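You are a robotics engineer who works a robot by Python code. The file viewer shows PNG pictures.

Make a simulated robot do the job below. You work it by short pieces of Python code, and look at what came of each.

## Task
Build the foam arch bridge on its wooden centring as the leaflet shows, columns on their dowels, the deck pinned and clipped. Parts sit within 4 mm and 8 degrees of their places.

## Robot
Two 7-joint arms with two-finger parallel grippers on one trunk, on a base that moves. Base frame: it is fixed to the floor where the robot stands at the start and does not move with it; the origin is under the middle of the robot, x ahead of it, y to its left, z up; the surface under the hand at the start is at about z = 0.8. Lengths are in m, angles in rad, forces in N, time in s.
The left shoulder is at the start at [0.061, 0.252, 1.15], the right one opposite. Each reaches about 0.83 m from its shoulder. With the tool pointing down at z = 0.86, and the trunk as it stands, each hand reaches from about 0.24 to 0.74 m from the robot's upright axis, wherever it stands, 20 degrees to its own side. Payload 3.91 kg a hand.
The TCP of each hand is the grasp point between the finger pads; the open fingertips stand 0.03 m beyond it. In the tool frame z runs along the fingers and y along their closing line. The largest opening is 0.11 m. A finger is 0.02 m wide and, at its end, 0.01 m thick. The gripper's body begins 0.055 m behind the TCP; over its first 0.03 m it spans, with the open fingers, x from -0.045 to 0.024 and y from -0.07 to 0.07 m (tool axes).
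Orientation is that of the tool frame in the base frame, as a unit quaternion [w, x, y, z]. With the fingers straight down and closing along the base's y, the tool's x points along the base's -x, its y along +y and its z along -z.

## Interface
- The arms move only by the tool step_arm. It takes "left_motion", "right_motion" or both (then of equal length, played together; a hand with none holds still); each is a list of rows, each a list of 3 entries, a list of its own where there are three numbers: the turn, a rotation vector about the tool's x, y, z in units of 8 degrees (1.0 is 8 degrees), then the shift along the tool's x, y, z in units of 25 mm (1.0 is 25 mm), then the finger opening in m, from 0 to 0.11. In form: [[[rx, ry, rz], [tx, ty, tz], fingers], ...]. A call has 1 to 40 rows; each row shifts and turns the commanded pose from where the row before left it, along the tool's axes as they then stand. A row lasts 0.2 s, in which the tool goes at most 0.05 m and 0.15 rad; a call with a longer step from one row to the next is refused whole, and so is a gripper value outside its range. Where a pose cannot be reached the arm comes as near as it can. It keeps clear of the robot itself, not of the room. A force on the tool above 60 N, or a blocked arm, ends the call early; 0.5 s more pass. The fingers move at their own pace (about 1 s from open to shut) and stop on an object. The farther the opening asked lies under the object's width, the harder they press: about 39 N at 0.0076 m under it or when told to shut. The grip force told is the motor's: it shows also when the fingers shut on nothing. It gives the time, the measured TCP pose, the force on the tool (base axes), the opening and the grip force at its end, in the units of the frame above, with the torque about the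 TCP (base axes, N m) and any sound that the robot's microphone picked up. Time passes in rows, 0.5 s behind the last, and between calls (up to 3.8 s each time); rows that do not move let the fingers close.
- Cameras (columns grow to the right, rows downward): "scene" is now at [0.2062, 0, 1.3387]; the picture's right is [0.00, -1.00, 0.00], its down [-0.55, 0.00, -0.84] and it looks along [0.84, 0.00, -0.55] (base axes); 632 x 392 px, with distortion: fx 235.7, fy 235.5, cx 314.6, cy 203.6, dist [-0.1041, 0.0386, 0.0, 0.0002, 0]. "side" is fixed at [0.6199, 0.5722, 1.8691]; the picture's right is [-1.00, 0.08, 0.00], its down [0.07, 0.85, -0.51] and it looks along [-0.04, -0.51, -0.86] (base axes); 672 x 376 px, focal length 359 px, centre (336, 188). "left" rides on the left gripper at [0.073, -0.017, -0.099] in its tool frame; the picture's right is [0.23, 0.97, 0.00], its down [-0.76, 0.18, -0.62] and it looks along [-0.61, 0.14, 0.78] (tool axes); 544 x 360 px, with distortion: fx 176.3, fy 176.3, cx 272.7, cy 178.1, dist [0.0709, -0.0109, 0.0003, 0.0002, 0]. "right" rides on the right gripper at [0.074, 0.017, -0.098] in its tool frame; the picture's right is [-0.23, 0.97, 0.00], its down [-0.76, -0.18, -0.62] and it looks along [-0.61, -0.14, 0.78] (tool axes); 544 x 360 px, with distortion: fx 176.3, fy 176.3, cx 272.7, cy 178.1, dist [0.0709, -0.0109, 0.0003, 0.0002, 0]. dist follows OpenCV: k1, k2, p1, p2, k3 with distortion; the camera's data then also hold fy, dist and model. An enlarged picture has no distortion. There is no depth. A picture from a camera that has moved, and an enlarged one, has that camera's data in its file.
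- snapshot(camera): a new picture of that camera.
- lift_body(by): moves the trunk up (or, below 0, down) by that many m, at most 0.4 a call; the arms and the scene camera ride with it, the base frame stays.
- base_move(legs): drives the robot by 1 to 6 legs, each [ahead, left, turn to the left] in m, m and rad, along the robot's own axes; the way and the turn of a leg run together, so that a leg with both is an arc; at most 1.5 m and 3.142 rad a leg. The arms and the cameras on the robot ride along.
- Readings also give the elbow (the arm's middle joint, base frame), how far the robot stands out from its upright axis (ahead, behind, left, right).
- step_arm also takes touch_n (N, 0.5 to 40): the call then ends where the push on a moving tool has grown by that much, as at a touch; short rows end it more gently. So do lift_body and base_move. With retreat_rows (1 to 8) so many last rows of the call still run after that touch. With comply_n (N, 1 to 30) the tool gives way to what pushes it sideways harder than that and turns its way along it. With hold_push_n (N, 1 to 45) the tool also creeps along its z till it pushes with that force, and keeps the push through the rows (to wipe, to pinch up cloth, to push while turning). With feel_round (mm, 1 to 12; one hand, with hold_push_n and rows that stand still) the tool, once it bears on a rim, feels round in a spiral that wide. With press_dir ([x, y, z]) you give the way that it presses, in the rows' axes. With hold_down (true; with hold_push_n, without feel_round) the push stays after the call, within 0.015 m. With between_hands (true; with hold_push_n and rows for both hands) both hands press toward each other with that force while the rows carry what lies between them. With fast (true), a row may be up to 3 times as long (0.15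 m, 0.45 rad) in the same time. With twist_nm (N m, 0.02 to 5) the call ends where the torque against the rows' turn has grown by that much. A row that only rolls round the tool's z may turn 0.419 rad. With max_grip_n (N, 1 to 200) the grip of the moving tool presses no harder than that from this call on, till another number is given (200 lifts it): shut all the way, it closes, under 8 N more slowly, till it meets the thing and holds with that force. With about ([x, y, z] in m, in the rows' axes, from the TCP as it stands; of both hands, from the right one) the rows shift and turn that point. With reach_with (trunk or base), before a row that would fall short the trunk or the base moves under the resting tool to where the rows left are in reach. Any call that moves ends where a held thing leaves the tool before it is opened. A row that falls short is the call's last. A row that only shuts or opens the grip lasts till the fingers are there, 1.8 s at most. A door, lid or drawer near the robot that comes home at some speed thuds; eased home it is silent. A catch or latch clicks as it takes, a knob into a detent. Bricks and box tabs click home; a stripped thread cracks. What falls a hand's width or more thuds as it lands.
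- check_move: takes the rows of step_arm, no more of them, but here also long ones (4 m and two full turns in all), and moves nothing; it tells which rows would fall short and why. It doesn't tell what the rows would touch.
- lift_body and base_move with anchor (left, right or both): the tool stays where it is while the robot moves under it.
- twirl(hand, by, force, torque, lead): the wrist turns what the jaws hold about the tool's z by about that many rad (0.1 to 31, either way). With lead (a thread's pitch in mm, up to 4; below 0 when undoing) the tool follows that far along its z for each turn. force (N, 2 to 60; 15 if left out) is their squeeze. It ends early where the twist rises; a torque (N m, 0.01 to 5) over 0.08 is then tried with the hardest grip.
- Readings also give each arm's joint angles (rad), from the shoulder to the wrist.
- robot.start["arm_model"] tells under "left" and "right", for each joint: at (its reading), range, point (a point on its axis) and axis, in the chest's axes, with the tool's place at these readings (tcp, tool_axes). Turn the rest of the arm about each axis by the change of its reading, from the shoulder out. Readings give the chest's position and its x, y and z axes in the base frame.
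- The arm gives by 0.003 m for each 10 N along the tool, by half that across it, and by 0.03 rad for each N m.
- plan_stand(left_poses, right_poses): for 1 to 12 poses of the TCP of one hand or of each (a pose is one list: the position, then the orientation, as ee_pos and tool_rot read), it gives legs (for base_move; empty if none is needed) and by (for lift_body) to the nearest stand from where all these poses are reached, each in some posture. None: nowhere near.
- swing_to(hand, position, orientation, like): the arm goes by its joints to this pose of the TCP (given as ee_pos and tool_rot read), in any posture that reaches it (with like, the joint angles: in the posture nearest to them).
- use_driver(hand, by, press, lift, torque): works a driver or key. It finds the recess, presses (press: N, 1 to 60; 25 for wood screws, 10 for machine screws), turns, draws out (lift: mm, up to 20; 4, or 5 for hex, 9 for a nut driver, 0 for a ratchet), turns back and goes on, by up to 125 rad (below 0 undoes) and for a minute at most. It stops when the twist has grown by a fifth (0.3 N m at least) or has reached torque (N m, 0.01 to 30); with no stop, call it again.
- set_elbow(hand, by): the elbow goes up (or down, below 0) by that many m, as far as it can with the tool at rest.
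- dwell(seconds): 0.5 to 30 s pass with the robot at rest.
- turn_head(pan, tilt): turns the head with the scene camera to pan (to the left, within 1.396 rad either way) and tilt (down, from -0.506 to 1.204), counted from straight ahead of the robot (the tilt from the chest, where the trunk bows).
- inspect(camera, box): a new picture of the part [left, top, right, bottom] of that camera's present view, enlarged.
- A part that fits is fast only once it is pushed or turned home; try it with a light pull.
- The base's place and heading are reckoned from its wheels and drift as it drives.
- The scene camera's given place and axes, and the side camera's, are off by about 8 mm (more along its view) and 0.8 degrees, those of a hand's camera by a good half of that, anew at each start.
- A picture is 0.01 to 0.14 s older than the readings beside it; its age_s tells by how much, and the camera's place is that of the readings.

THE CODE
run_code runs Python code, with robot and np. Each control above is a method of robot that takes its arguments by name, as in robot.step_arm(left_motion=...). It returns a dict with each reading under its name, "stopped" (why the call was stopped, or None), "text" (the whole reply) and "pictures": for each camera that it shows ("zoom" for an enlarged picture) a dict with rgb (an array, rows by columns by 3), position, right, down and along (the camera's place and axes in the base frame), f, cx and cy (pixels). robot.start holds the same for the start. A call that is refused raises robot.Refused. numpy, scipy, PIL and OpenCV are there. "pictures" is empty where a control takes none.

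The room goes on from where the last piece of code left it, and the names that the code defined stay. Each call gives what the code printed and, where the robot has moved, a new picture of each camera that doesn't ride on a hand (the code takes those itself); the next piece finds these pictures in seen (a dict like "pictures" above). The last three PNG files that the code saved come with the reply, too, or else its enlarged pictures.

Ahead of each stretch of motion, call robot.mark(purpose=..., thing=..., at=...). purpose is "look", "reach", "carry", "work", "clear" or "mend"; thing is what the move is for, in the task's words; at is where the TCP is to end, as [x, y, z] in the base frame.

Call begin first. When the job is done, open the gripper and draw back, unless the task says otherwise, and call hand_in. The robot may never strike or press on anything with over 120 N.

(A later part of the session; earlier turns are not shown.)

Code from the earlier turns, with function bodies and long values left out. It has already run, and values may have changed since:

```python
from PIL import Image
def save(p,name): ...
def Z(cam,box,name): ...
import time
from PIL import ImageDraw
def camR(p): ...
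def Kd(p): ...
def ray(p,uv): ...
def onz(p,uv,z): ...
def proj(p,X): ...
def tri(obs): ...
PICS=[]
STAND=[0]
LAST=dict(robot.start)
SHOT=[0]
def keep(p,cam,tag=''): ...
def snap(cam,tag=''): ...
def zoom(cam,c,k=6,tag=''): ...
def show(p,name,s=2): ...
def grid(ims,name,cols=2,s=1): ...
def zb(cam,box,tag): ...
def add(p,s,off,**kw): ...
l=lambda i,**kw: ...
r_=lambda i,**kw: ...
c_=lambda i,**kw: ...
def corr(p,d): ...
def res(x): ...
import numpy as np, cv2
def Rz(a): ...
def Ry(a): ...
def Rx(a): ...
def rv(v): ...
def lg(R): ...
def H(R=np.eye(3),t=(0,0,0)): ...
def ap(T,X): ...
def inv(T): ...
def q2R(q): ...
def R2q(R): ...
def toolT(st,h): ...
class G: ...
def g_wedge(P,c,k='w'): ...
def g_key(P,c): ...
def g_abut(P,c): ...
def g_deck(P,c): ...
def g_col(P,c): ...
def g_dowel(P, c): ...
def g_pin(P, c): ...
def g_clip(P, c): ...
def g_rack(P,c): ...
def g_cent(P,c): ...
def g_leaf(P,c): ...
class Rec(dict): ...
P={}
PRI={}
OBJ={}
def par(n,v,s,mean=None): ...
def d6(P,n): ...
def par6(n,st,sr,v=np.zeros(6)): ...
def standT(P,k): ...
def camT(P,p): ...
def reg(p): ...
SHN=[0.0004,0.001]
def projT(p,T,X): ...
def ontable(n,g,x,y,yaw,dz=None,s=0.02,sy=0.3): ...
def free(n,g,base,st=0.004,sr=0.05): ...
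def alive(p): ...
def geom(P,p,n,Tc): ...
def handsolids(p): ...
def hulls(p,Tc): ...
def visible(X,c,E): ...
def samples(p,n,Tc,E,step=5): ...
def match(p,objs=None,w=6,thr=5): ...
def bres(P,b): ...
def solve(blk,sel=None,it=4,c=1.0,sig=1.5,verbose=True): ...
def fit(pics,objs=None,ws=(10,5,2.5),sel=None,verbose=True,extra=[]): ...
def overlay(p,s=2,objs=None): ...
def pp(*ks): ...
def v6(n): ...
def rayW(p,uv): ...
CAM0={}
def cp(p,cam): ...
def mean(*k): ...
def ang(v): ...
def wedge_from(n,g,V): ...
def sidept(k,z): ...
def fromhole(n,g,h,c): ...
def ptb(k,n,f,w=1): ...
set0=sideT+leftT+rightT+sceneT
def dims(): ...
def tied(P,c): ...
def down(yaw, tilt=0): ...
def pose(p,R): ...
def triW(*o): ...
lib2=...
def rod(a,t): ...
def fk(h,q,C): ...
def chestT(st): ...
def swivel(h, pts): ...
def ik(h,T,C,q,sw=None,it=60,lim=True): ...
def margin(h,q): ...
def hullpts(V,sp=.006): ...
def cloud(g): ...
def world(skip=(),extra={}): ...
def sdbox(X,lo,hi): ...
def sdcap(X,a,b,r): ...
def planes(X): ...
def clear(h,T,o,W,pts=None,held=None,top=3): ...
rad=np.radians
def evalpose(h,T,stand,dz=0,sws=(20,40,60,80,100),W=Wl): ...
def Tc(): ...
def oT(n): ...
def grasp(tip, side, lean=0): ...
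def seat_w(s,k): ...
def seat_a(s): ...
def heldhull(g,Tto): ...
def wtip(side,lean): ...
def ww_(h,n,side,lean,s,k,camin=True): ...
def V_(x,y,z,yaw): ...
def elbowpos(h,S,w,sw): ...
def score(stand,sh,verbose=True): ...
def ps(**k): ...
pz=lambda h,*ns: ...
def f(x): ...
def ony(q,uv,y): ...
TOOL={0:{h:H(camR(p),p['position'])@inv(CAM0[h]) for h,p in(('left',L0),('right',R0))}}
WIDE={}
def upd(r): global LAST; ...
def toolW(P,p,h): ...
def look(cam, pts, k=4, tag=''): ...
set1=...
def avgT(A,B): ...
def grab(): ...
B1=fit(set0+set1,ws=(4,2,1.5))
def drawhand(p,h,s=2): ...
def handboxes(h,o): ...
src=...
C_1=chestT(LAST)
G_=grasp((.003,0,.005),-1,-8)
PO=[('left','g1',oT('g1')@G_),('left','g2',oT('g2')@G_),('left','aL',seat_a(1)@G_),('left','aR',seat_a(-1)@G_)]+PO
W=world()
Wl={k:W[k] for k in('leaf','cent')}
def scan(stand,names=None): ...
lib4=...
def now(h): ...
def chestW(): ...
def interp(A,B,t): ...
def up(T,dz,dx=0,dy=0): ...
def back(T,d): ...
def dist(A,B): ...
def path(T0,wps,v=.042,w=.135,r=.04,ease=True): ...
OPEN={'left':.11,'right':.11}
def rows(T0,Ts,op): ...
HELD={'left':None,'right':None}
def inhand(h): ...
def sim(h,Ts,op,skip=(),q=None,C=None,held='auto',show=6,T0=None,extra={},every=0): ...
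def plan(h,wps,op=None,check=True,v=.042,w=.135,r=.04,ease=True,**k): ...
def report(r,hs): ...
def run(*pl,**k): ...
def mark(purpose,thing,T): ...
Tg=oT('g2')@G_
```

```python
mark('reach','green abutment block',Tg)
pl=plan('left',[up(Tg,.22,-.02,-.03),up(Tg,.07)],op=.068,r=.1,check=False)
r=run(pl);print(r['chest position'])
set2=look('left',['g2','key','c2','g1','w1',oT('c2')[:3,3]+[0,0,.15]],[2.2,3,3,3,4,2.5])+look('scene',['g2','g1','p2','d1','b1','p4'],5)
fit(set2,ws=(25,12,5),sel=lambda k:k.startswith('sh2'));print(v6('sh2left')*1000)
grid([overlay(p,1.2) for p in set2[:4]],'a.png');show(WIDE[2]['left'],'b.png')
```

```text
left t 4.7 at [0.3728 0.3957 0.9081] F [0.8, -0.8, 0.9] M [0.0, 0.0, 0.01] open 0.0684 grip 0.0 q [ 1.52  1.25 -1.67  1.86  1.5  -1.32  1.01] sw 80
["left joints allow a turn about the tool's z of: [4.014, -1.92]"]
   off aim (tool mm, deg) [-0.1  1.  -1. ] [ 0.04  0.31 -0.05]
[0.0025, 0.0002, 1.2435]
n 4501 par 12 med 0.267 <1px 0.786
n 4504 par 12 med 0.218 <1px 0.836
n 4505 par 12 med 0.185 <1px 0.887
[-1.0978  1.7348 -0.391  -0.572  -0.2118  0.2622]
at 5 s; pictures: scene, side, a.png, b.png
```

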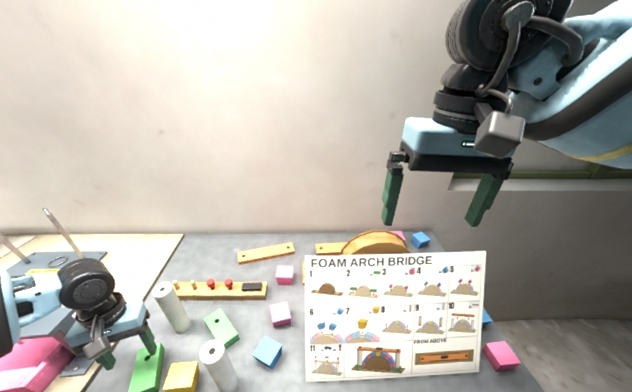

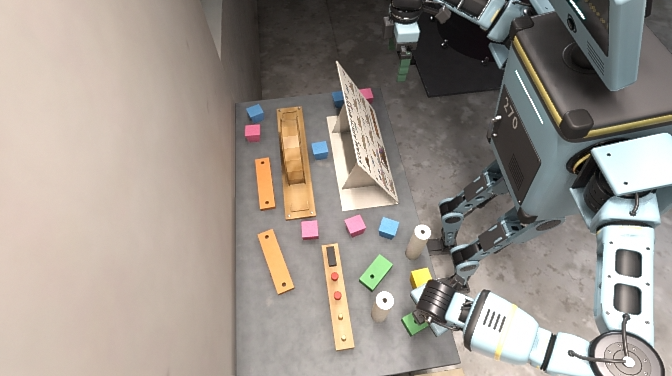

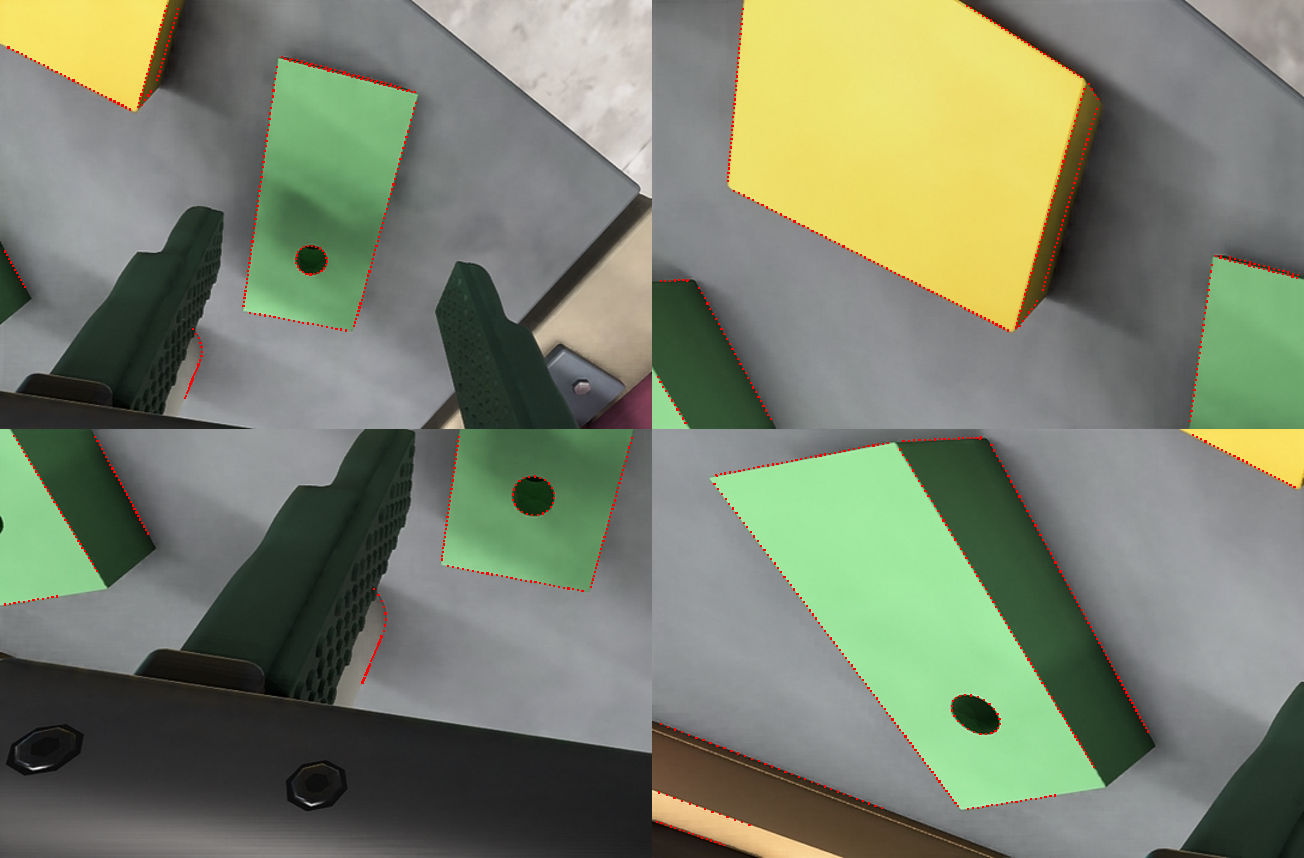

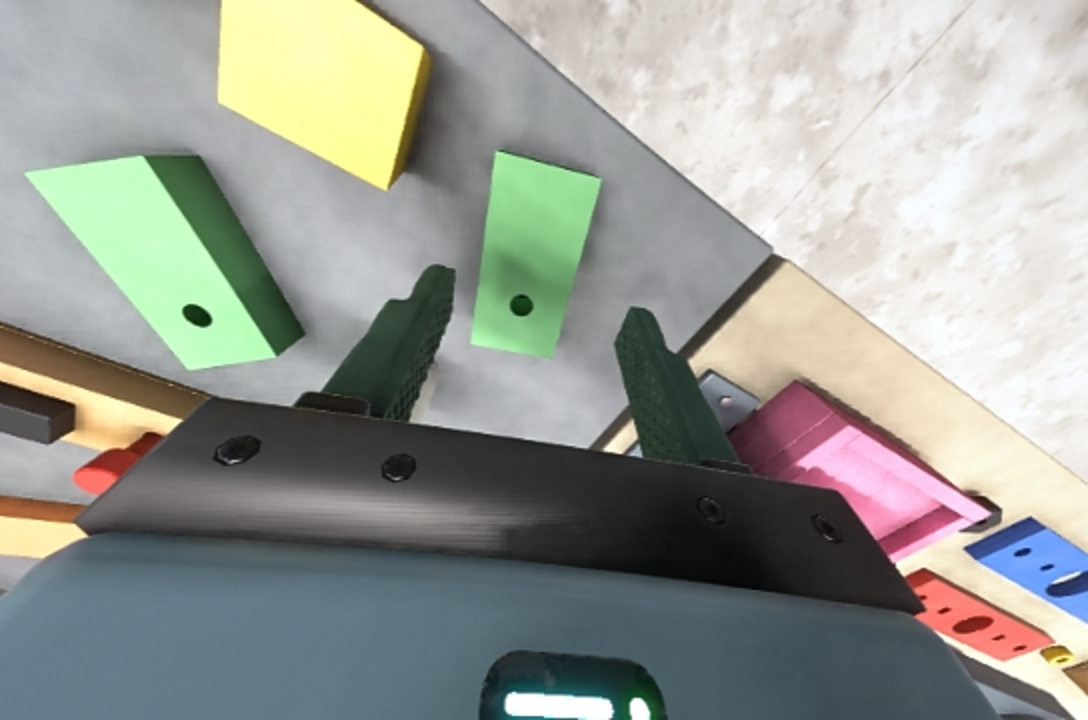

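```python
BLK=list(B1)
def absorb(pics,objs=None,ws=(3,1.5),full=True):
    global BLK
    old=[b for b in BLK if b['p']['id'] not in {p['id'] for p in pics}]
    new=fit(pics,objs,ws=ws,extra=old);BLK=old+new
t0=time.time();absorb(set2);print(time.time()-t0)
print(v6('left'),v6('sh2left')*1000);dims()
Tg=oT('g2')@G_;print(Tg[:3,3],now('left')[:3,3])
def grip(h,o=0.0,f=12,n=1):
    r=robot.step_arm(**{h+'_motion':[[[0,0,0],[0,0,0],o]]*n},max_grip_n=f);OPEN[h]=o;upd(r);report(r,[h]);return r
def withgrip(pl,o):
    pl=dict(pl);pl['rows']=pl['rows']+[[[0,0,0],[0,0,0],o]];return pl
pl=plan('left',[Tg],v=.025,skip=('g2',))
```

```text
n 30464 par 195 med 0.153 <1px 0.968
n 30286 par 195 med 0.148 <1px 0.974
5.936118125915527
[ 0.0055 -0.0008 -0.0011  0.0094 -0.003   0.001 ] [-0.3632  0.659  -0.4213 -0.6812 -0.4123  0.4183]
zt=0.8030(0.0020)  wb=0.0395(0.0001)  wt=0.0533(0.0001)  wh=0.0391(0.0001)  ww=0.0497(0.0000)  kb=0.0370(0.0002)  kt=0.0577(0.0001)  kh=0.0510(0.0001)
al=0.0994(0.0001)  aw=0.0498(0.0000)  ah=0.0294(0.0001)  ax=0.0198(0.0001)  ar=0.0064(0.0000)
dl=0.2038(0.0002)  dw=0.0499(0.0001)  dh=0.0153(0.0001)  dx1=0.0825(0.0001)  dx2=-0.0825(0.0001)  dr1=0.0065(0.0001)  dr2=0.0065(0.0001)
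ch=0.1644(0.0002)  cr=0.0220(0.0000)  chr=0.0062(0.0000)  wr=0.0060(0.0001)  wr2=0.0057(0.0001)  wtop=0.0567(0.0002)  pr=0.0109(0.0001)  pr2=0.0109(0.0000)  pc=0.0004(0.0025)  ph=0.0157(0.0049)  psr=0.0061(0.0001)  ptop=0.0588(0.0025)
ll=0.0594(0.0002)  lw=0.0231(0.0001)  lh=0.0132(0.0001)  rl=0.3000(0.0002)  rw=0.0499(0.0000)  rh=0.0255(0.0001)
Pl=0.4894(0.0003)  Pw=0.0995(0.0001)  Pt=0.0112(0.0001)  Z0=0.0309(0.0001)  R=0.1147(0.0001)  Rl=0.1180(0.0001)  Cw=0.0502(0.0001)  Cw2=0.0594(0.0001)
Ux0=0.1904(0.0003)  Ux1=0.2161(0.0002)  Ux2=0.2216(0.0002)  Uy1=0.0261(0.0001)  Uy2=0.0296(0.0001)  Uh=0.0058(0.0001)  Fw=0.4201(0.0003)  Fd=0.1510(0.0001)  Fh=0.2659(0.0002)
[0.3748 0.3936 0.8377] [0.3729 0.3965 0.9084]
left 5 rows; ik err 0.0000, limit margin 0.66 (J4 row 0), max dq 0.05, swivel [79, 78, 76, 75, 75] 75 q [ 1.4   1.16 -1.73  1.74  1.44 -1.17  0.99]
    tip/table 4@4, fin/key 24@3, tip/key 25@1, body/c2 29@2, back/c2 29@4, wrist/c2 33@4
    every row is in reach
at 5 s; pictures: scene, side
```

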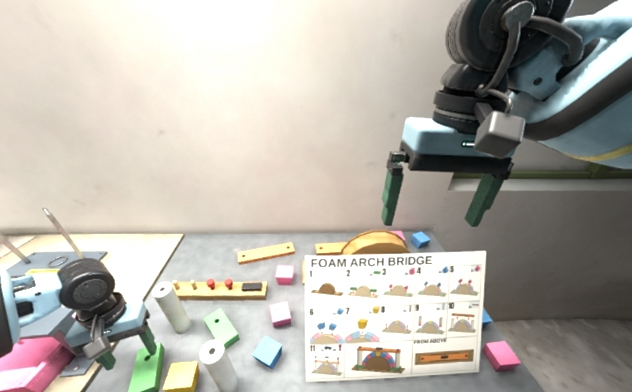

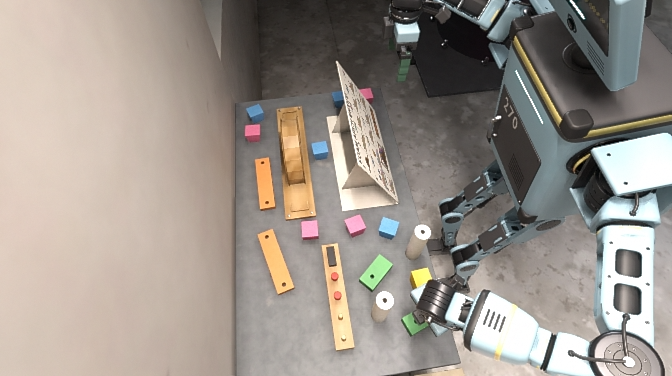

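```python
def withgrip(pl,o):
    pl=dict(pl);pl['rows']=pl['rows']+[[[0,0,0],[0,0,0],pl['rows'][-1][2]],[[0,0,0],[0,0,0],o]];return pl
G_=grasp((.003,0,.008),-1,-8);Tg=oT('g2')@G_
r=run(withgrip(plan('left',[Tg],v=.025,check=False),0.0),max_grip_n=15)
def hold(h,n,name=None,st=.003,sr=.05):
    # from this picture on, the part rides in the hand
    name=name or n+'h';B=inv(now(h))@oT(n);OBJ[n]['t1']=SHOT[0]
    free(name,OBJ[n]['g'],lambda P,p:(toolW(P,p,h) if p is not None else now(h))@B,st,sr);OBJ[name]['held']=h;HELD[h]=name;return name
def fitnew(pics,objs=None,ws=(20,10,4,2),also=(),verbose=False):
    sh={'sh%d'%p['shot'] for p in pics}
    sel=lambda k:any(k.startswith(s+c) for s in sh for c in('left','right','scene')) or k.split('.')[0] in also
    b=fit(pics,objs,ws=ws,sel=sel,verbose=verbose);r=np.concatenate([bres(P,x) for x in b])
    print('fit',len(r),'med %.2f'%np.median(np.abs(r)),{n:(len(x),round(float(np.median(np.abs(x))),2)) for n in{x['n'] for x in b} for x in[np.concatenate([bres(P,y) for y in b if y['n']==n])]});return b
s3=look('left',['key','g1'],[2.5,2.5]);s3.append(zoom('left',(268,135),1.7))
fitnew(s3,['key','g1','rack','c2'])
hold('left','g2');fitnew(s3,also=('g2h',));print(v6('g2h')*1000,v6('sh3left')*1000);print(inhand('left'))
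grid([overlay(p,1.2) for p in s3],'a.png')
```

```text
left t 7.4 at [0.374  0.3925 0.8403] F [-0.2, -0.2, 0.3] M [0.0, 0.01, 0.01] open 0.0491 grip 14.3 q [ 1.38  1.17 -1.7   1.75  1.43 -1.18  1.  ] sw 76
["left joints allow a turn about the tool's z of: [4.014, -1.92]"]
   off aim (tool mm, deg) [ 1.1 -0.7  0.5] [ 0.24 -0.17 -0.06]
fit 384 med 0.12 {'key': (256, 0.11), 'g1': (128, 0.13)}
fit 542 med 0.14 {'key': (256, 0.12), 'g2h': (158, 0.21), 'g1': (128, 0.13)}
[  1.2659   2.3     -0.4914  17.7916 -40.3948  -0.0051] [-0.7879  0.4487 -0.1042  0.8283  0.0598  0.2876]
[[-0.9843  0.0021  0.1763  0.0004]
 [-0.002   0.9997 -0.0227  0.0028]
 [-0.1763 -0.0227 -0.9841  0.0382]
 [ 0.      0.      0.      1.    ]]
at 7 s; pictures: scene, side, a.png
```

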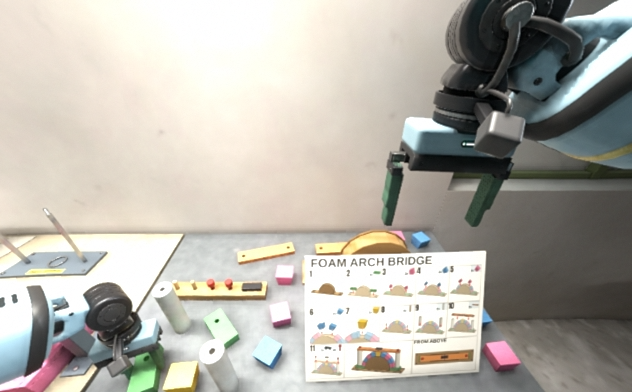

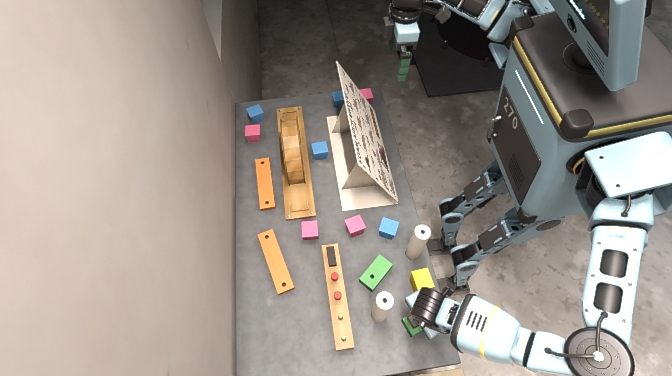

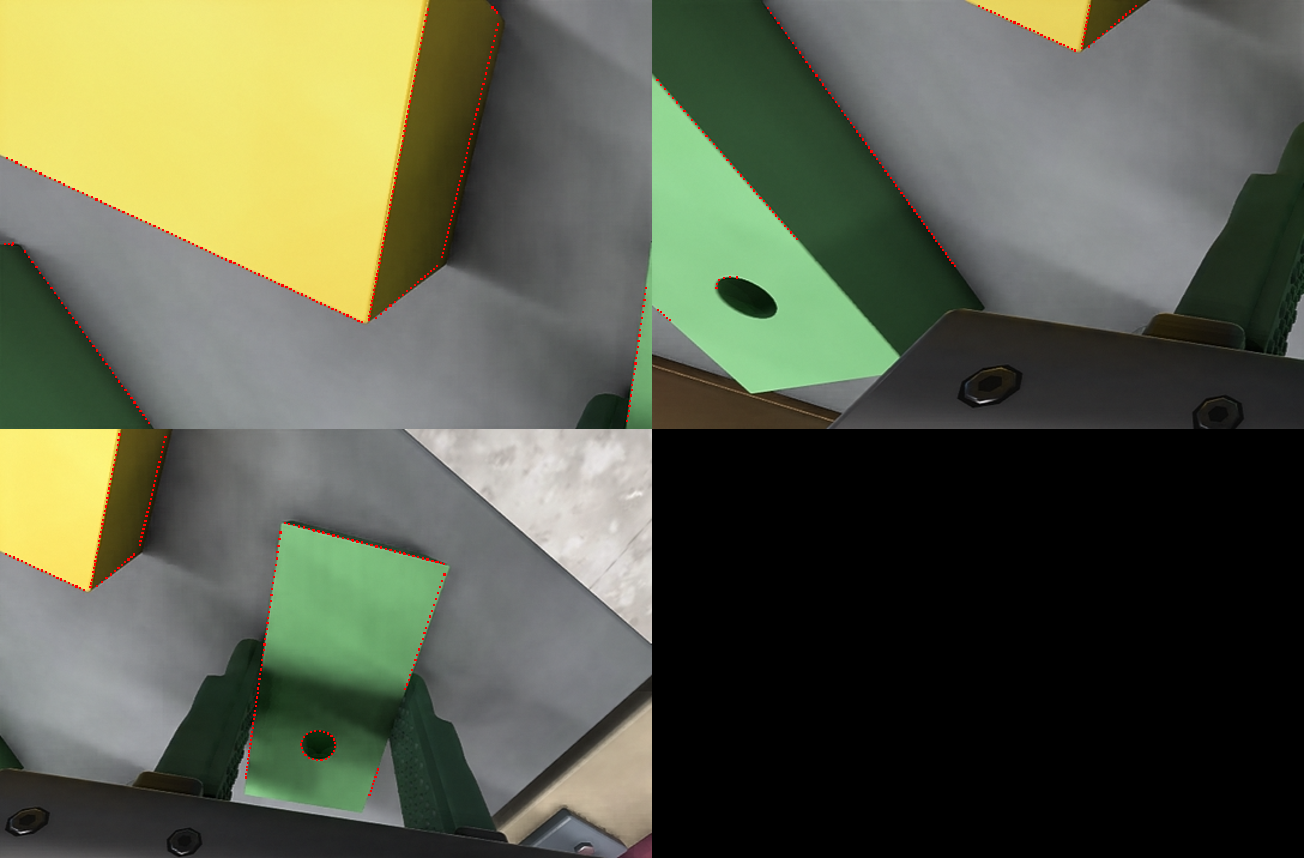

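```python
def handsolids(p):
    out=[]
    for h in('left','right'):
        T=toolW(P,p,h);o=p['st'][h+'_opening']/2;g=G();own=h==p['cam']
        for s in(-1,1):
            g.prism([(x,s*y,.032) for x,y in[(-.0125,o+.0008),(.012,o+.0008),(.012,o+.014),(-.0125,o+.014)]],[(x,s*y,-.056) for x,y in[(-.016,o+.0008),(.015,o+.0008),(.015,o+.026),(-.016,o+.026)]],edges=False)
        if own: g.box(-.047,BODYX[h],-.06,.06,-.085,-.055,edges=False)
        else: g.box(-.047,.026,-.065,.065,-.1,-.053,edges=False);g.box(-.05,.1,-.055,.055,-.25,-.088,edges=False)
        out+=[ap(T,s) for s in g.S]
    return out
BODYX={'left':.022,'right':.024}
def reset(n,st,sr):
    par6(n,st,sr)
reset('g2h',(.003,.003,.0003),(.003,.003,.02))
fitnew(s3,also=('g2h',),ws=(8,4,2));print(v6('g2h')*1000,v6('sh3left')*1000);print(inhand('left'))
grid([overlay(p,1.2) for p in s3],'a.png')
```

```text
fit 675 med 0.14 {'key': (254, 0.11), 'g2h': (183, 0.14), 'g1': (221, 0.19), 'rack': (17, 0.15)}
[-0.0624  1.8932 -0.1319 -0.2037  1.0039 -0.9608] [-0.8156  0.411  -0.0291  0.9613  0.1752  0.2697]
[[-0.9908 -0.0017  0.1354  0.0017]
 [-0.0024  1.     -0.0047  0.0024]
 [-0.1354 -0.005  -0.9908  0.038 ]
 [ 0.      0.      0.      1.    ]]
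at 7 s; pictures: a.png
```

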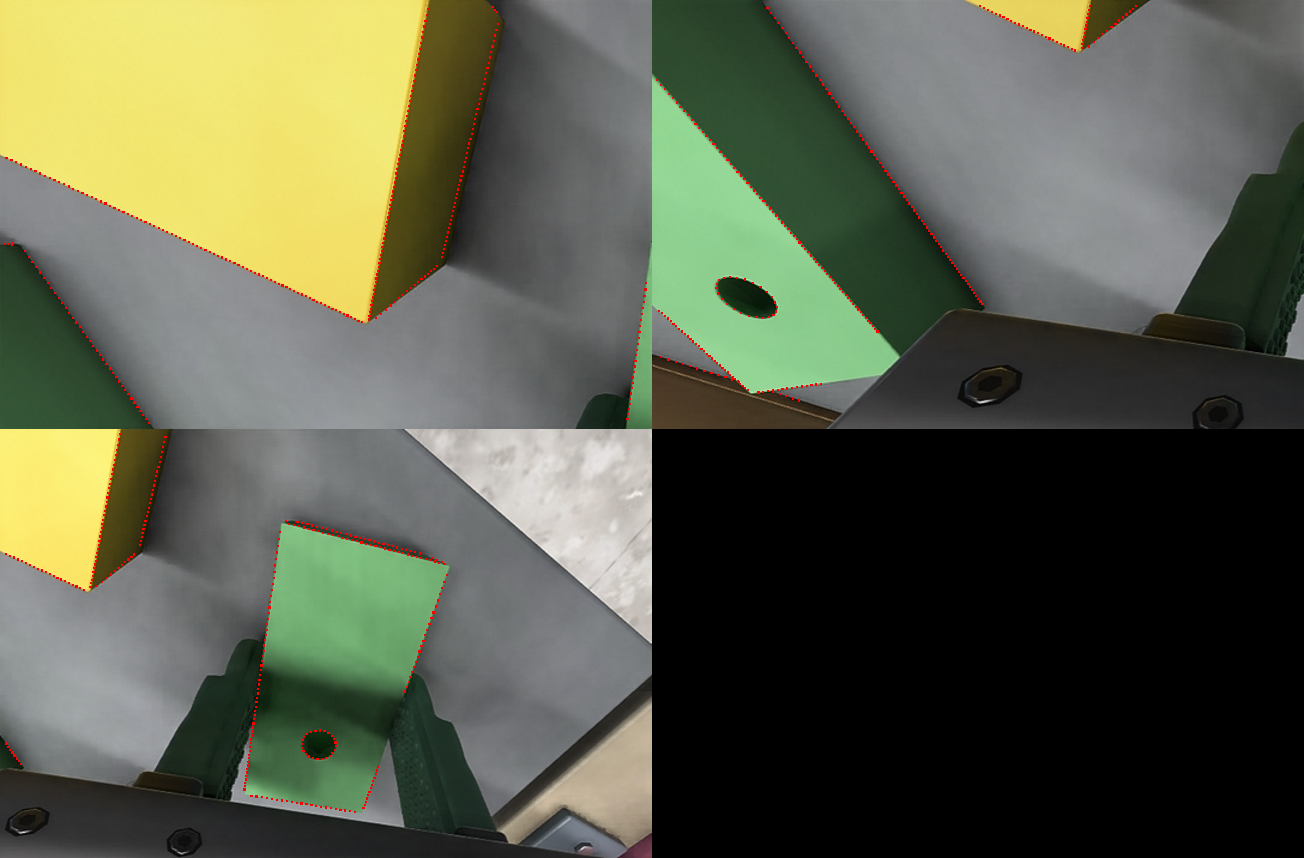

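```python
_bres=bres
def bres(P,b):
    if 'f' in b: return b['f'](P)
    return _bres(P,b)
def centred(h,n,zc=.02,rot=True,sy=.0002):
    p=WIDE[SHOT[0]][h]
    def f(P):
        T=inv(toolW(P,p,h))@OBJ[n]['T'](P,p)
        return np.r_[ap(T,[0,0,zc])[1]/sy,T[0,1]/.004*rot,T[2,1]/.006*rot]*1.5
    return dict(f=f,X=None,p=dict(id=-1),n=n)
BLK.append(centred('left','g2h'))
absorb(s3);print(v6('left'),v6('sh3left')*1000,v6('sh2left')*1000);print(inhand('left'));pp('zt','g1.x','g1.y','cent.x','cent.y','cent.a')
SA=H(Rz(rad(-6)),[.245,-.29,0])
TaR=seat_a(-1)@inv(inhand('left'))
carryL=inv(SA)@up(TaR,.33,0,.06)
T0=now('left')
plL=plan('left',[up(T0,.30),carryL],r=.09,w=.12)
for side,lean,camin in((-1,25,True),(1,-25,False)):
    G4=grasp(wtip(side,lean),side,lean);Tp=oT('p4')@G4;print(side,lean,Tp[:3,3])
    A=now('right');hov=up(Tp,.05,0,-.01);pre=up(Tp,.2,-.02,-.07)
    mid=H(down(rad(48)) if camin else down(rad(135)),(A[:3,3]+pre[:3,3])/2+[0,-.03,.04])
    Ts,_=path(A,[mid,pre,hov,Tp],r=.08);q=sim('right',Ts,.068,skip=('p4',))
    Ts_=seat_w(-1,1)@grasp(wtip(-1 if camin else 1,lean),-1 if camin else 1,lean)
    c=inv(SA)@up(Ts_,.25,0,-.2);m=H(down(0),(Tp[:3,3]+c[:3,3])/2+[0,-.08,.1])
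    Ts,_=path(Tp,[hov,m,c],r=.08);q=sim('right',Ts,.05,skip=('p4',),q=q,T0=Tp)
    Ts,_=path(SA@c,[up(Ts_,.03,0,-.04),Ts_],r=.08);q=sim('right',Ts,.05,skip=('p4',),q=q,T0=SA@c,C=SA@chestT(LAST),extra={'aR':(g_abut,seat_a(-1))})
```

```text
n 30970 par 207 med 0.151 <1px 0.975
n 30989 par 207 med 0.148 <1px 0.974
[ 0.0033 -0.0009 -0.0014  0.0094 -0.0037  0.0015] [-0.2754  0.2879  0.0036  0.5053  0.0427  0.182 ] [ 0.1799  0.5554 -0.3841 -0.9681 -0.3357  0.3886]
[[-0.9908 -0.0019  0.1355  0.0015]
 [-0.0024  1.     -0.004   0.0001]
 [-0.1355 -0.0042 -0.9908  0.0379]
 [ 0.      0.      0.      1.    ]]
zt=0.8032(0.0005)  g1.x=0.4751(0.0011)  g1.y=0.2470(0.0005)  cent.x=0.7031(0.0014)  cent.y=-0.2059(0.0008)  cent.a=1.6212(0.0015)
left 23 rows; ik err 0.0000, limit margin 0.08 (J6 row 19), max dq 0.12, swivel [77, 86, 95, 96, 96, 95, 94, 92] 92 q [ 1.96  0.14 -1.41  1.37  1.68 -1.92 -0.17]
    held/table 10@0, tip/table 16@0, held/key 28@0, body/c2 30@0, fin/key 30@0, held/c2 31@0
    every row is in reach
-1 25 [ 0.4092 -0.4764  0.8458]
right 40 rows; ik err 0.0000, limit margin 0.00 (J6 row 0), max dq 0.11, swivel [100, 99, 99, 99, 96, 91, 74] 67 q [ 1.44  1.21 -1.79  1.3  -1.04  1.06  1.31]
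    tip/table 11@39, fin/b4 26@39, tip/b4 31@38, body/b4 51@39, tip/leaf 53@39, back/leaf 58@39
right 28 rows; ik err 0.0000, limit margin 0.47 (J6 row 10), max dq 0.14, swivel [68, 79, 86, 90, 92, 93, 96] 98 q [ 1.63  0.95 -1.33  1.51 -0.77  1.32 -1.25]
    tip/leaf 17@21, tip/table 21@0, fin/b4 37@0, tip/b4 38@0, body/leaf 38@7, body/b4 60@0
right 10 rows; ik err 0.0000, limit margin 0.71 (J6 row 0), max dq 0.08, swivel [97, 96, 95, 95, 95, 95, 95, 96, 97, 97] 97 q [ 1.27  0.49 -1.51  1.34 -1.    0.81 -1.37]
    tip/cent 7@9, tip/aR 12@9, back/aR 38@9, body/aR 49@9, tip/table 52@9, back/cent 60@9
1 -25 [ 0.4092 -0.4764  0.8458]
right 18 rows; ik err 0.0000, limit margin 0.00 (J6 row 0), max dq 0.11, swivel [100, 103, 102, 96, 84, 75] 72 q [ 1.29  1.22 -1.58  1.3  -1.13  1.11 -1.8 ]
    tip/table 11@17, fin/b4 26@17, tip/b4 31@16, cam/leaf 34@17, body/b4 51@17, tip/leaf 53@17
right 27 rows; ik err 0.0000, limit margin 0.27 (J6 row 17), max dq 0.20, swivel [73, 81, 88, 92, 94, 95, 95] 95 q [ 1.68  0.95 -1.4   1.51 -0.74  1.29  1.87]
    tip/table 21@0, tip/leaf 29@21, fin/b4 37@0, cam/leaf 38@0, tip/b4 38@0, body/b4 60@0
right 10 rows; ik err 0.0000, limit margin 0.73 (J6 row 0), max dq 0.08, swivel [95, 93, 92, 92, 92, 92, 92, 93, 94, 94] 94 q [ 1.3   0.49 -1.57  1.34 -0.93  0.78  1.74]
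    tip/cent 7@9, tip/aR 12@9, body/aR 49@9, cam/table 50@9, tip/table 52@9, cam/cent 53@9
at 7 s; pictures: scene, side
```

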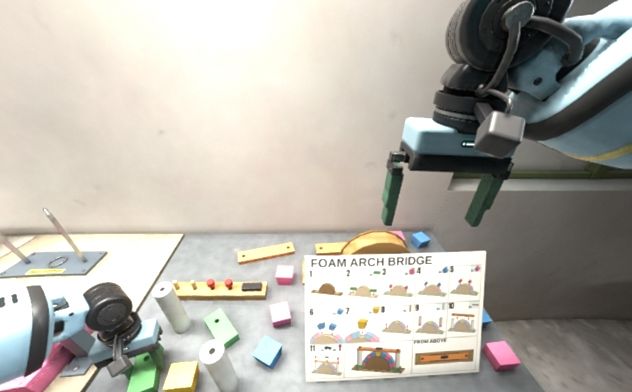

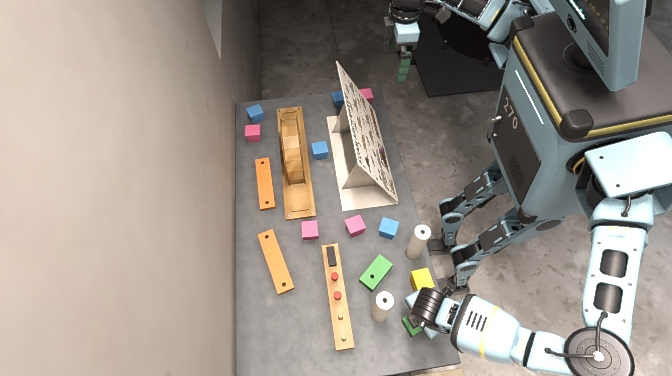

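```python
L0k=[p for p in PICS if p['cam']=='left' and p['shot']==0 and 'dist' in p][0]
def crop(p,b,s): 
    a=(np.clip(p['rgb']/255.,0,1)**.55*255).astype(np.uint8);return Image.fromarray(a).crop(b).resize(((b[2]-b[0])*s,(b[3]-b[1])*s),Image.BICUBIC)
grid([crop(L0k,(70,0,390,110),4),crop(WIDE[1]['left'],(70,0,390,110),4)],'a.png',1)
show(WIDE[3]['right'],'b.png')
Z('side',[400,130,600,320],'c.png')
```

```text
at 7 s; pictures: a.png, b.png, c.png
```

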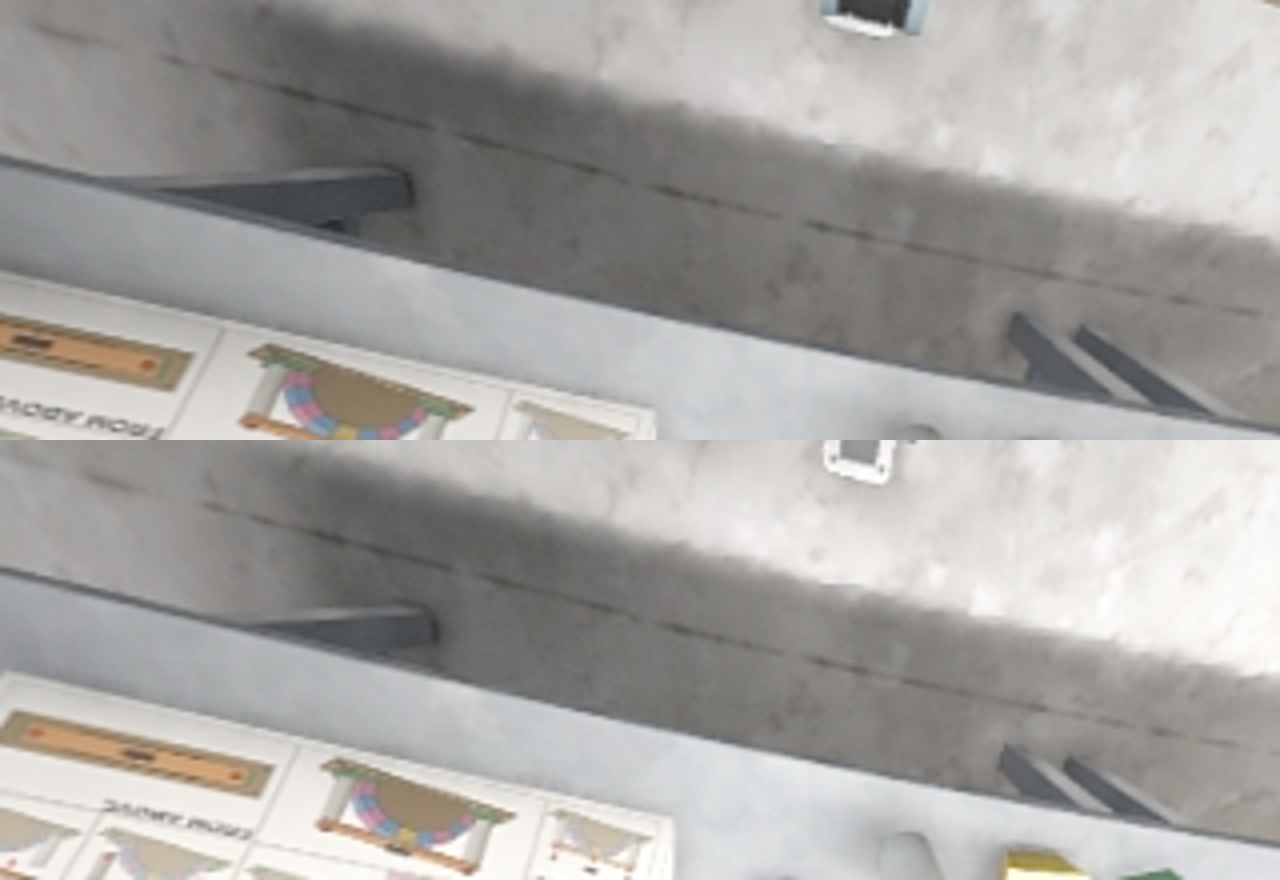

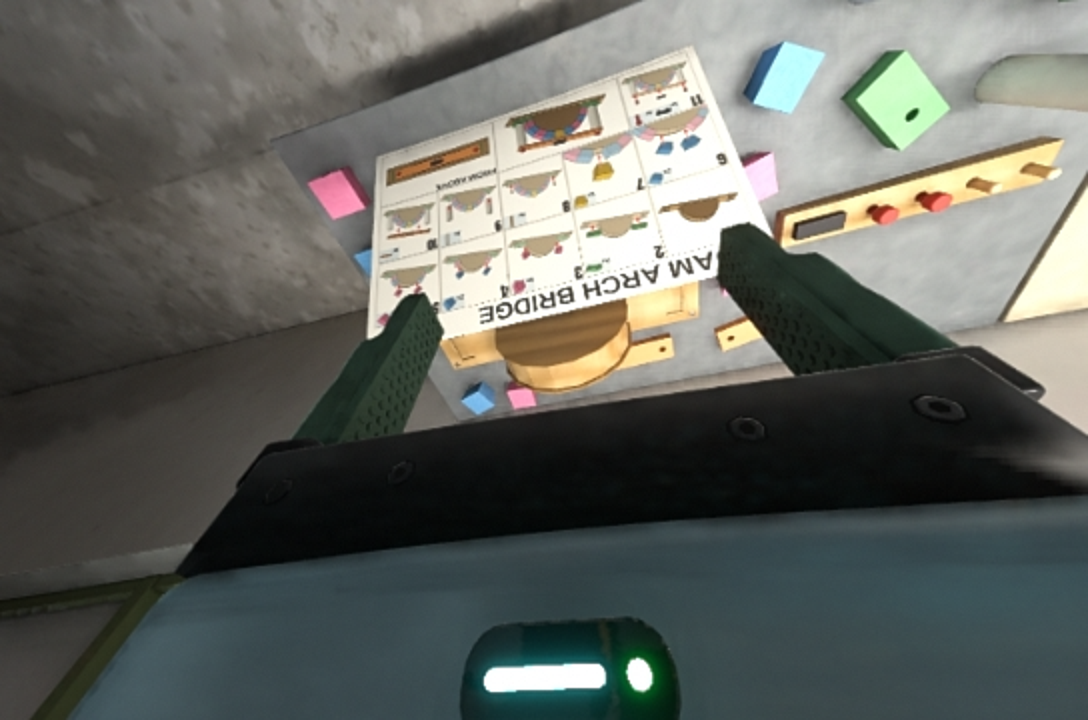

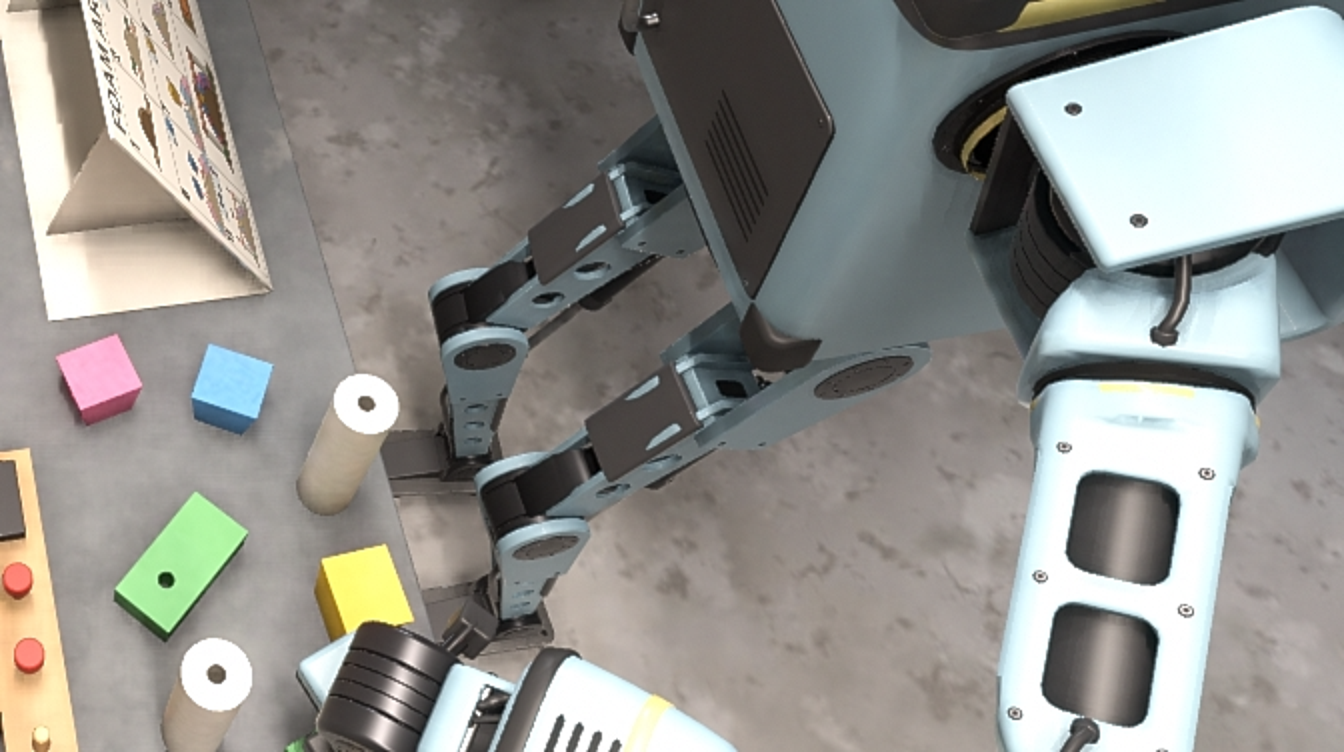

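```python
q0=rayW(L0k,None);q1=rayW(WIDE[1]['left'],None)
f0=lambda *a:np.array(a)/4+[70,0];f1=lambda *a:(np.array(a)-[0,440])/4+[70,0]
print('leg',onz(q0,f0((412,172),(412,207),(392,166)),0),onz(q1,f1((436,615),(438,643),(420,606)),0))
print('toe',onz(q1,f1((826,472),(887,486)),0.01),onz(q0,f0((826,25),(893,40)),0.01))
zL=zb('side',[400,130,600,320],'robot');qL=rayW(zL,None)
for y in(.15,.17): print('trunk bottom front corner',ony(qL,np.array([(755,365)])/2,y),'hip',ony(qL,np.array([(720,440),(865,375)])/2,y),'knee',ony(qL,np.array([(498,550)])/2,y-.02))
print('right corner',ony(qL,np.array([(628,50)])/2,-.15))
```

```text
leg [[ 0.3798 -0.4594  0.    ]
 [ 0.4216 -0.4651  0.    ]
 [ 0.3799 -0.4855  0.    ]] [[ 0.3847 -0.4593  0.    ]
 [ 0.4192 -0.4604  0.    ]
 [ 0.3797 -0.481   0.    ]]
toe [[0.0999 0.0792 0.01  ]
 [0.0942 0.1645 0.01  ]] [[0.0997 0.079  0.01  ]
 [0.0934 0.1669 0.01  ]]
trunk bottom front corner [[0.0168 0.15   0.8724]] hip [[-0.0236  0.15    0.713 ]
 [-0.0921  0.15    0.8316]] knee [[0.0724 0.13   0.3813]]
trunk bottom front corner [[0.0456 0.17   0.9201]] hip [[ 0.0071  0.17    0.7683]
 [-0.058   0.17    0.8813]] knee [[0.0974 0.15   0.4492]]
right corner [[ 0.0253 -0.15    0.8838]]
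at 7 s; pictures: 165_zoom.png
```

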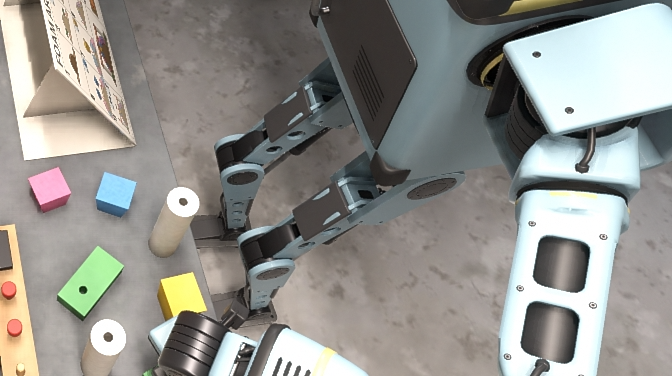

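```python
SA=H(Rz(rad(-6)),[.24,-.29,0])
TaR=seat_a(-1)@inv(inhand('left'))
carryL=inv(SA)@up(TaR,.315,0,.03);T0=now('left')
plL=plan('left',[up(T0,.28),carryL],r=.09,w=.12)
G4=grasp(wtip(1,-25),1,-25);Tp=oT('p4')@G4;A=now('right')
hov=up(Tp,.055,0,-.012);pre=up(Tp,.2,-.02,-.07);mid=H(down(rad(135)),(A[:3,3]+pre[:3,3])/2+[0,-.03,.04])
plR=plan('right',[mid,pre,hov],op=.068,r=.08,v=.036)
mark('carry','green abutment block',TaR)
r=run(plL,plR)
s4=look('right',['p4','b4',[.37,-.39,.82]],[2.2,2.5,2.5]);s4.append(zoom('left',(268,135),1.7));s4+=look('left',['p2','b3','p3','clip',[.7,0,.83]],4)
fitnew(s4,ws=(20,10,4,2));print(v6('sh4right')*1000,v6('sh4left')*1000)
grid([overlay(p,1.2) for p in s4[:6]],'a.png');show(WIDE[4]['right'],'b.png')
```

```text
left 23 rows; ik err 0.0000, limit margin 0.11 (J6 row 19), max dq 0.13, swivel [77, 85, 94, 95, 95, 94, 93, 91] 91 q [ 1.95  0.05 -1.44  1.26  1.66 -1.89 -0.19]
    held/table 10@0, tip/table 16@0, held/key 28@0, body/c2 30@0, fin/key 30@0, held/c2 31@0
    every row is in reach
right 19 rows; ik err 0.0000, limit margin 0.00 (J6 row 0), max dq 0.10, swivel [100, 102, 103, 99, 91, 81, 76] 76 q [ 1.37  1.29 -1.55  1.38 -1.14  1.22 -1.75]
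    tip/p4 28@18, tip/b4 41@18, tip/leaf 63@18, cam/leaf 63@18, tip/table 66@18, body/leaf 83@18
    every row is in reach
left t 12.5 at [ 0.4733 -0.0119  1.1656] F [0.2, -0.3, 0.2] M [0.03, 0.01, 0.0] open 0.0491 grip 13.6 q [ 2.03  0.05 -1.57  1.26  1.78 -1.79 -0.2 ] sw 83
right t 12.5 at [ 0.4077 -0.4881  0.9002] F [-0.7, -0.1, 0.3] M [0.0, 0.0, 0.01] open 0.0686 grip 0.0 q [ 1.56  1.29 -1.8   1.38 -1.07  1.16 -1.77] sw 71
["left joints allow a turn about the tool's z of: [2.793, -3.316]", "right joints allow a turn about the tool's z of: [4.887, -1.222]"]
   off aim (tool mm, deg) [-3.5 -2.6  0.6] [-0.09  0.23  0.17]
   off aim (tool mm, deg) [ 0.2 -1.4  0.7] [0.13 0.1  0.32]
fit 3716 med 0.13 {'p4': (216, 0.13), 'leaf': (112, 0.52), 'b2': (3, 0.49), 'b3': (203, 0.13), 'g2h': (595, 0.22), 'clip': (184, 0.35), 'rack': (316, 0.13), 'p2': (289, 0.07), 'b4': (182, 0.22), 'p3': (364, 0.11), 'cent': (519, 0.14), 'd2': (531, 0.06), 'd1': (202, 0.07)}
[-1.3421 -4.8928  0.9269  2.477  -0.0403  0.5754] [-1.538  -2.4227 -0.8273  1.5438 -0.5899 -1.7123]
at 12 s; pictures: scene, side, a.png, b.png
```

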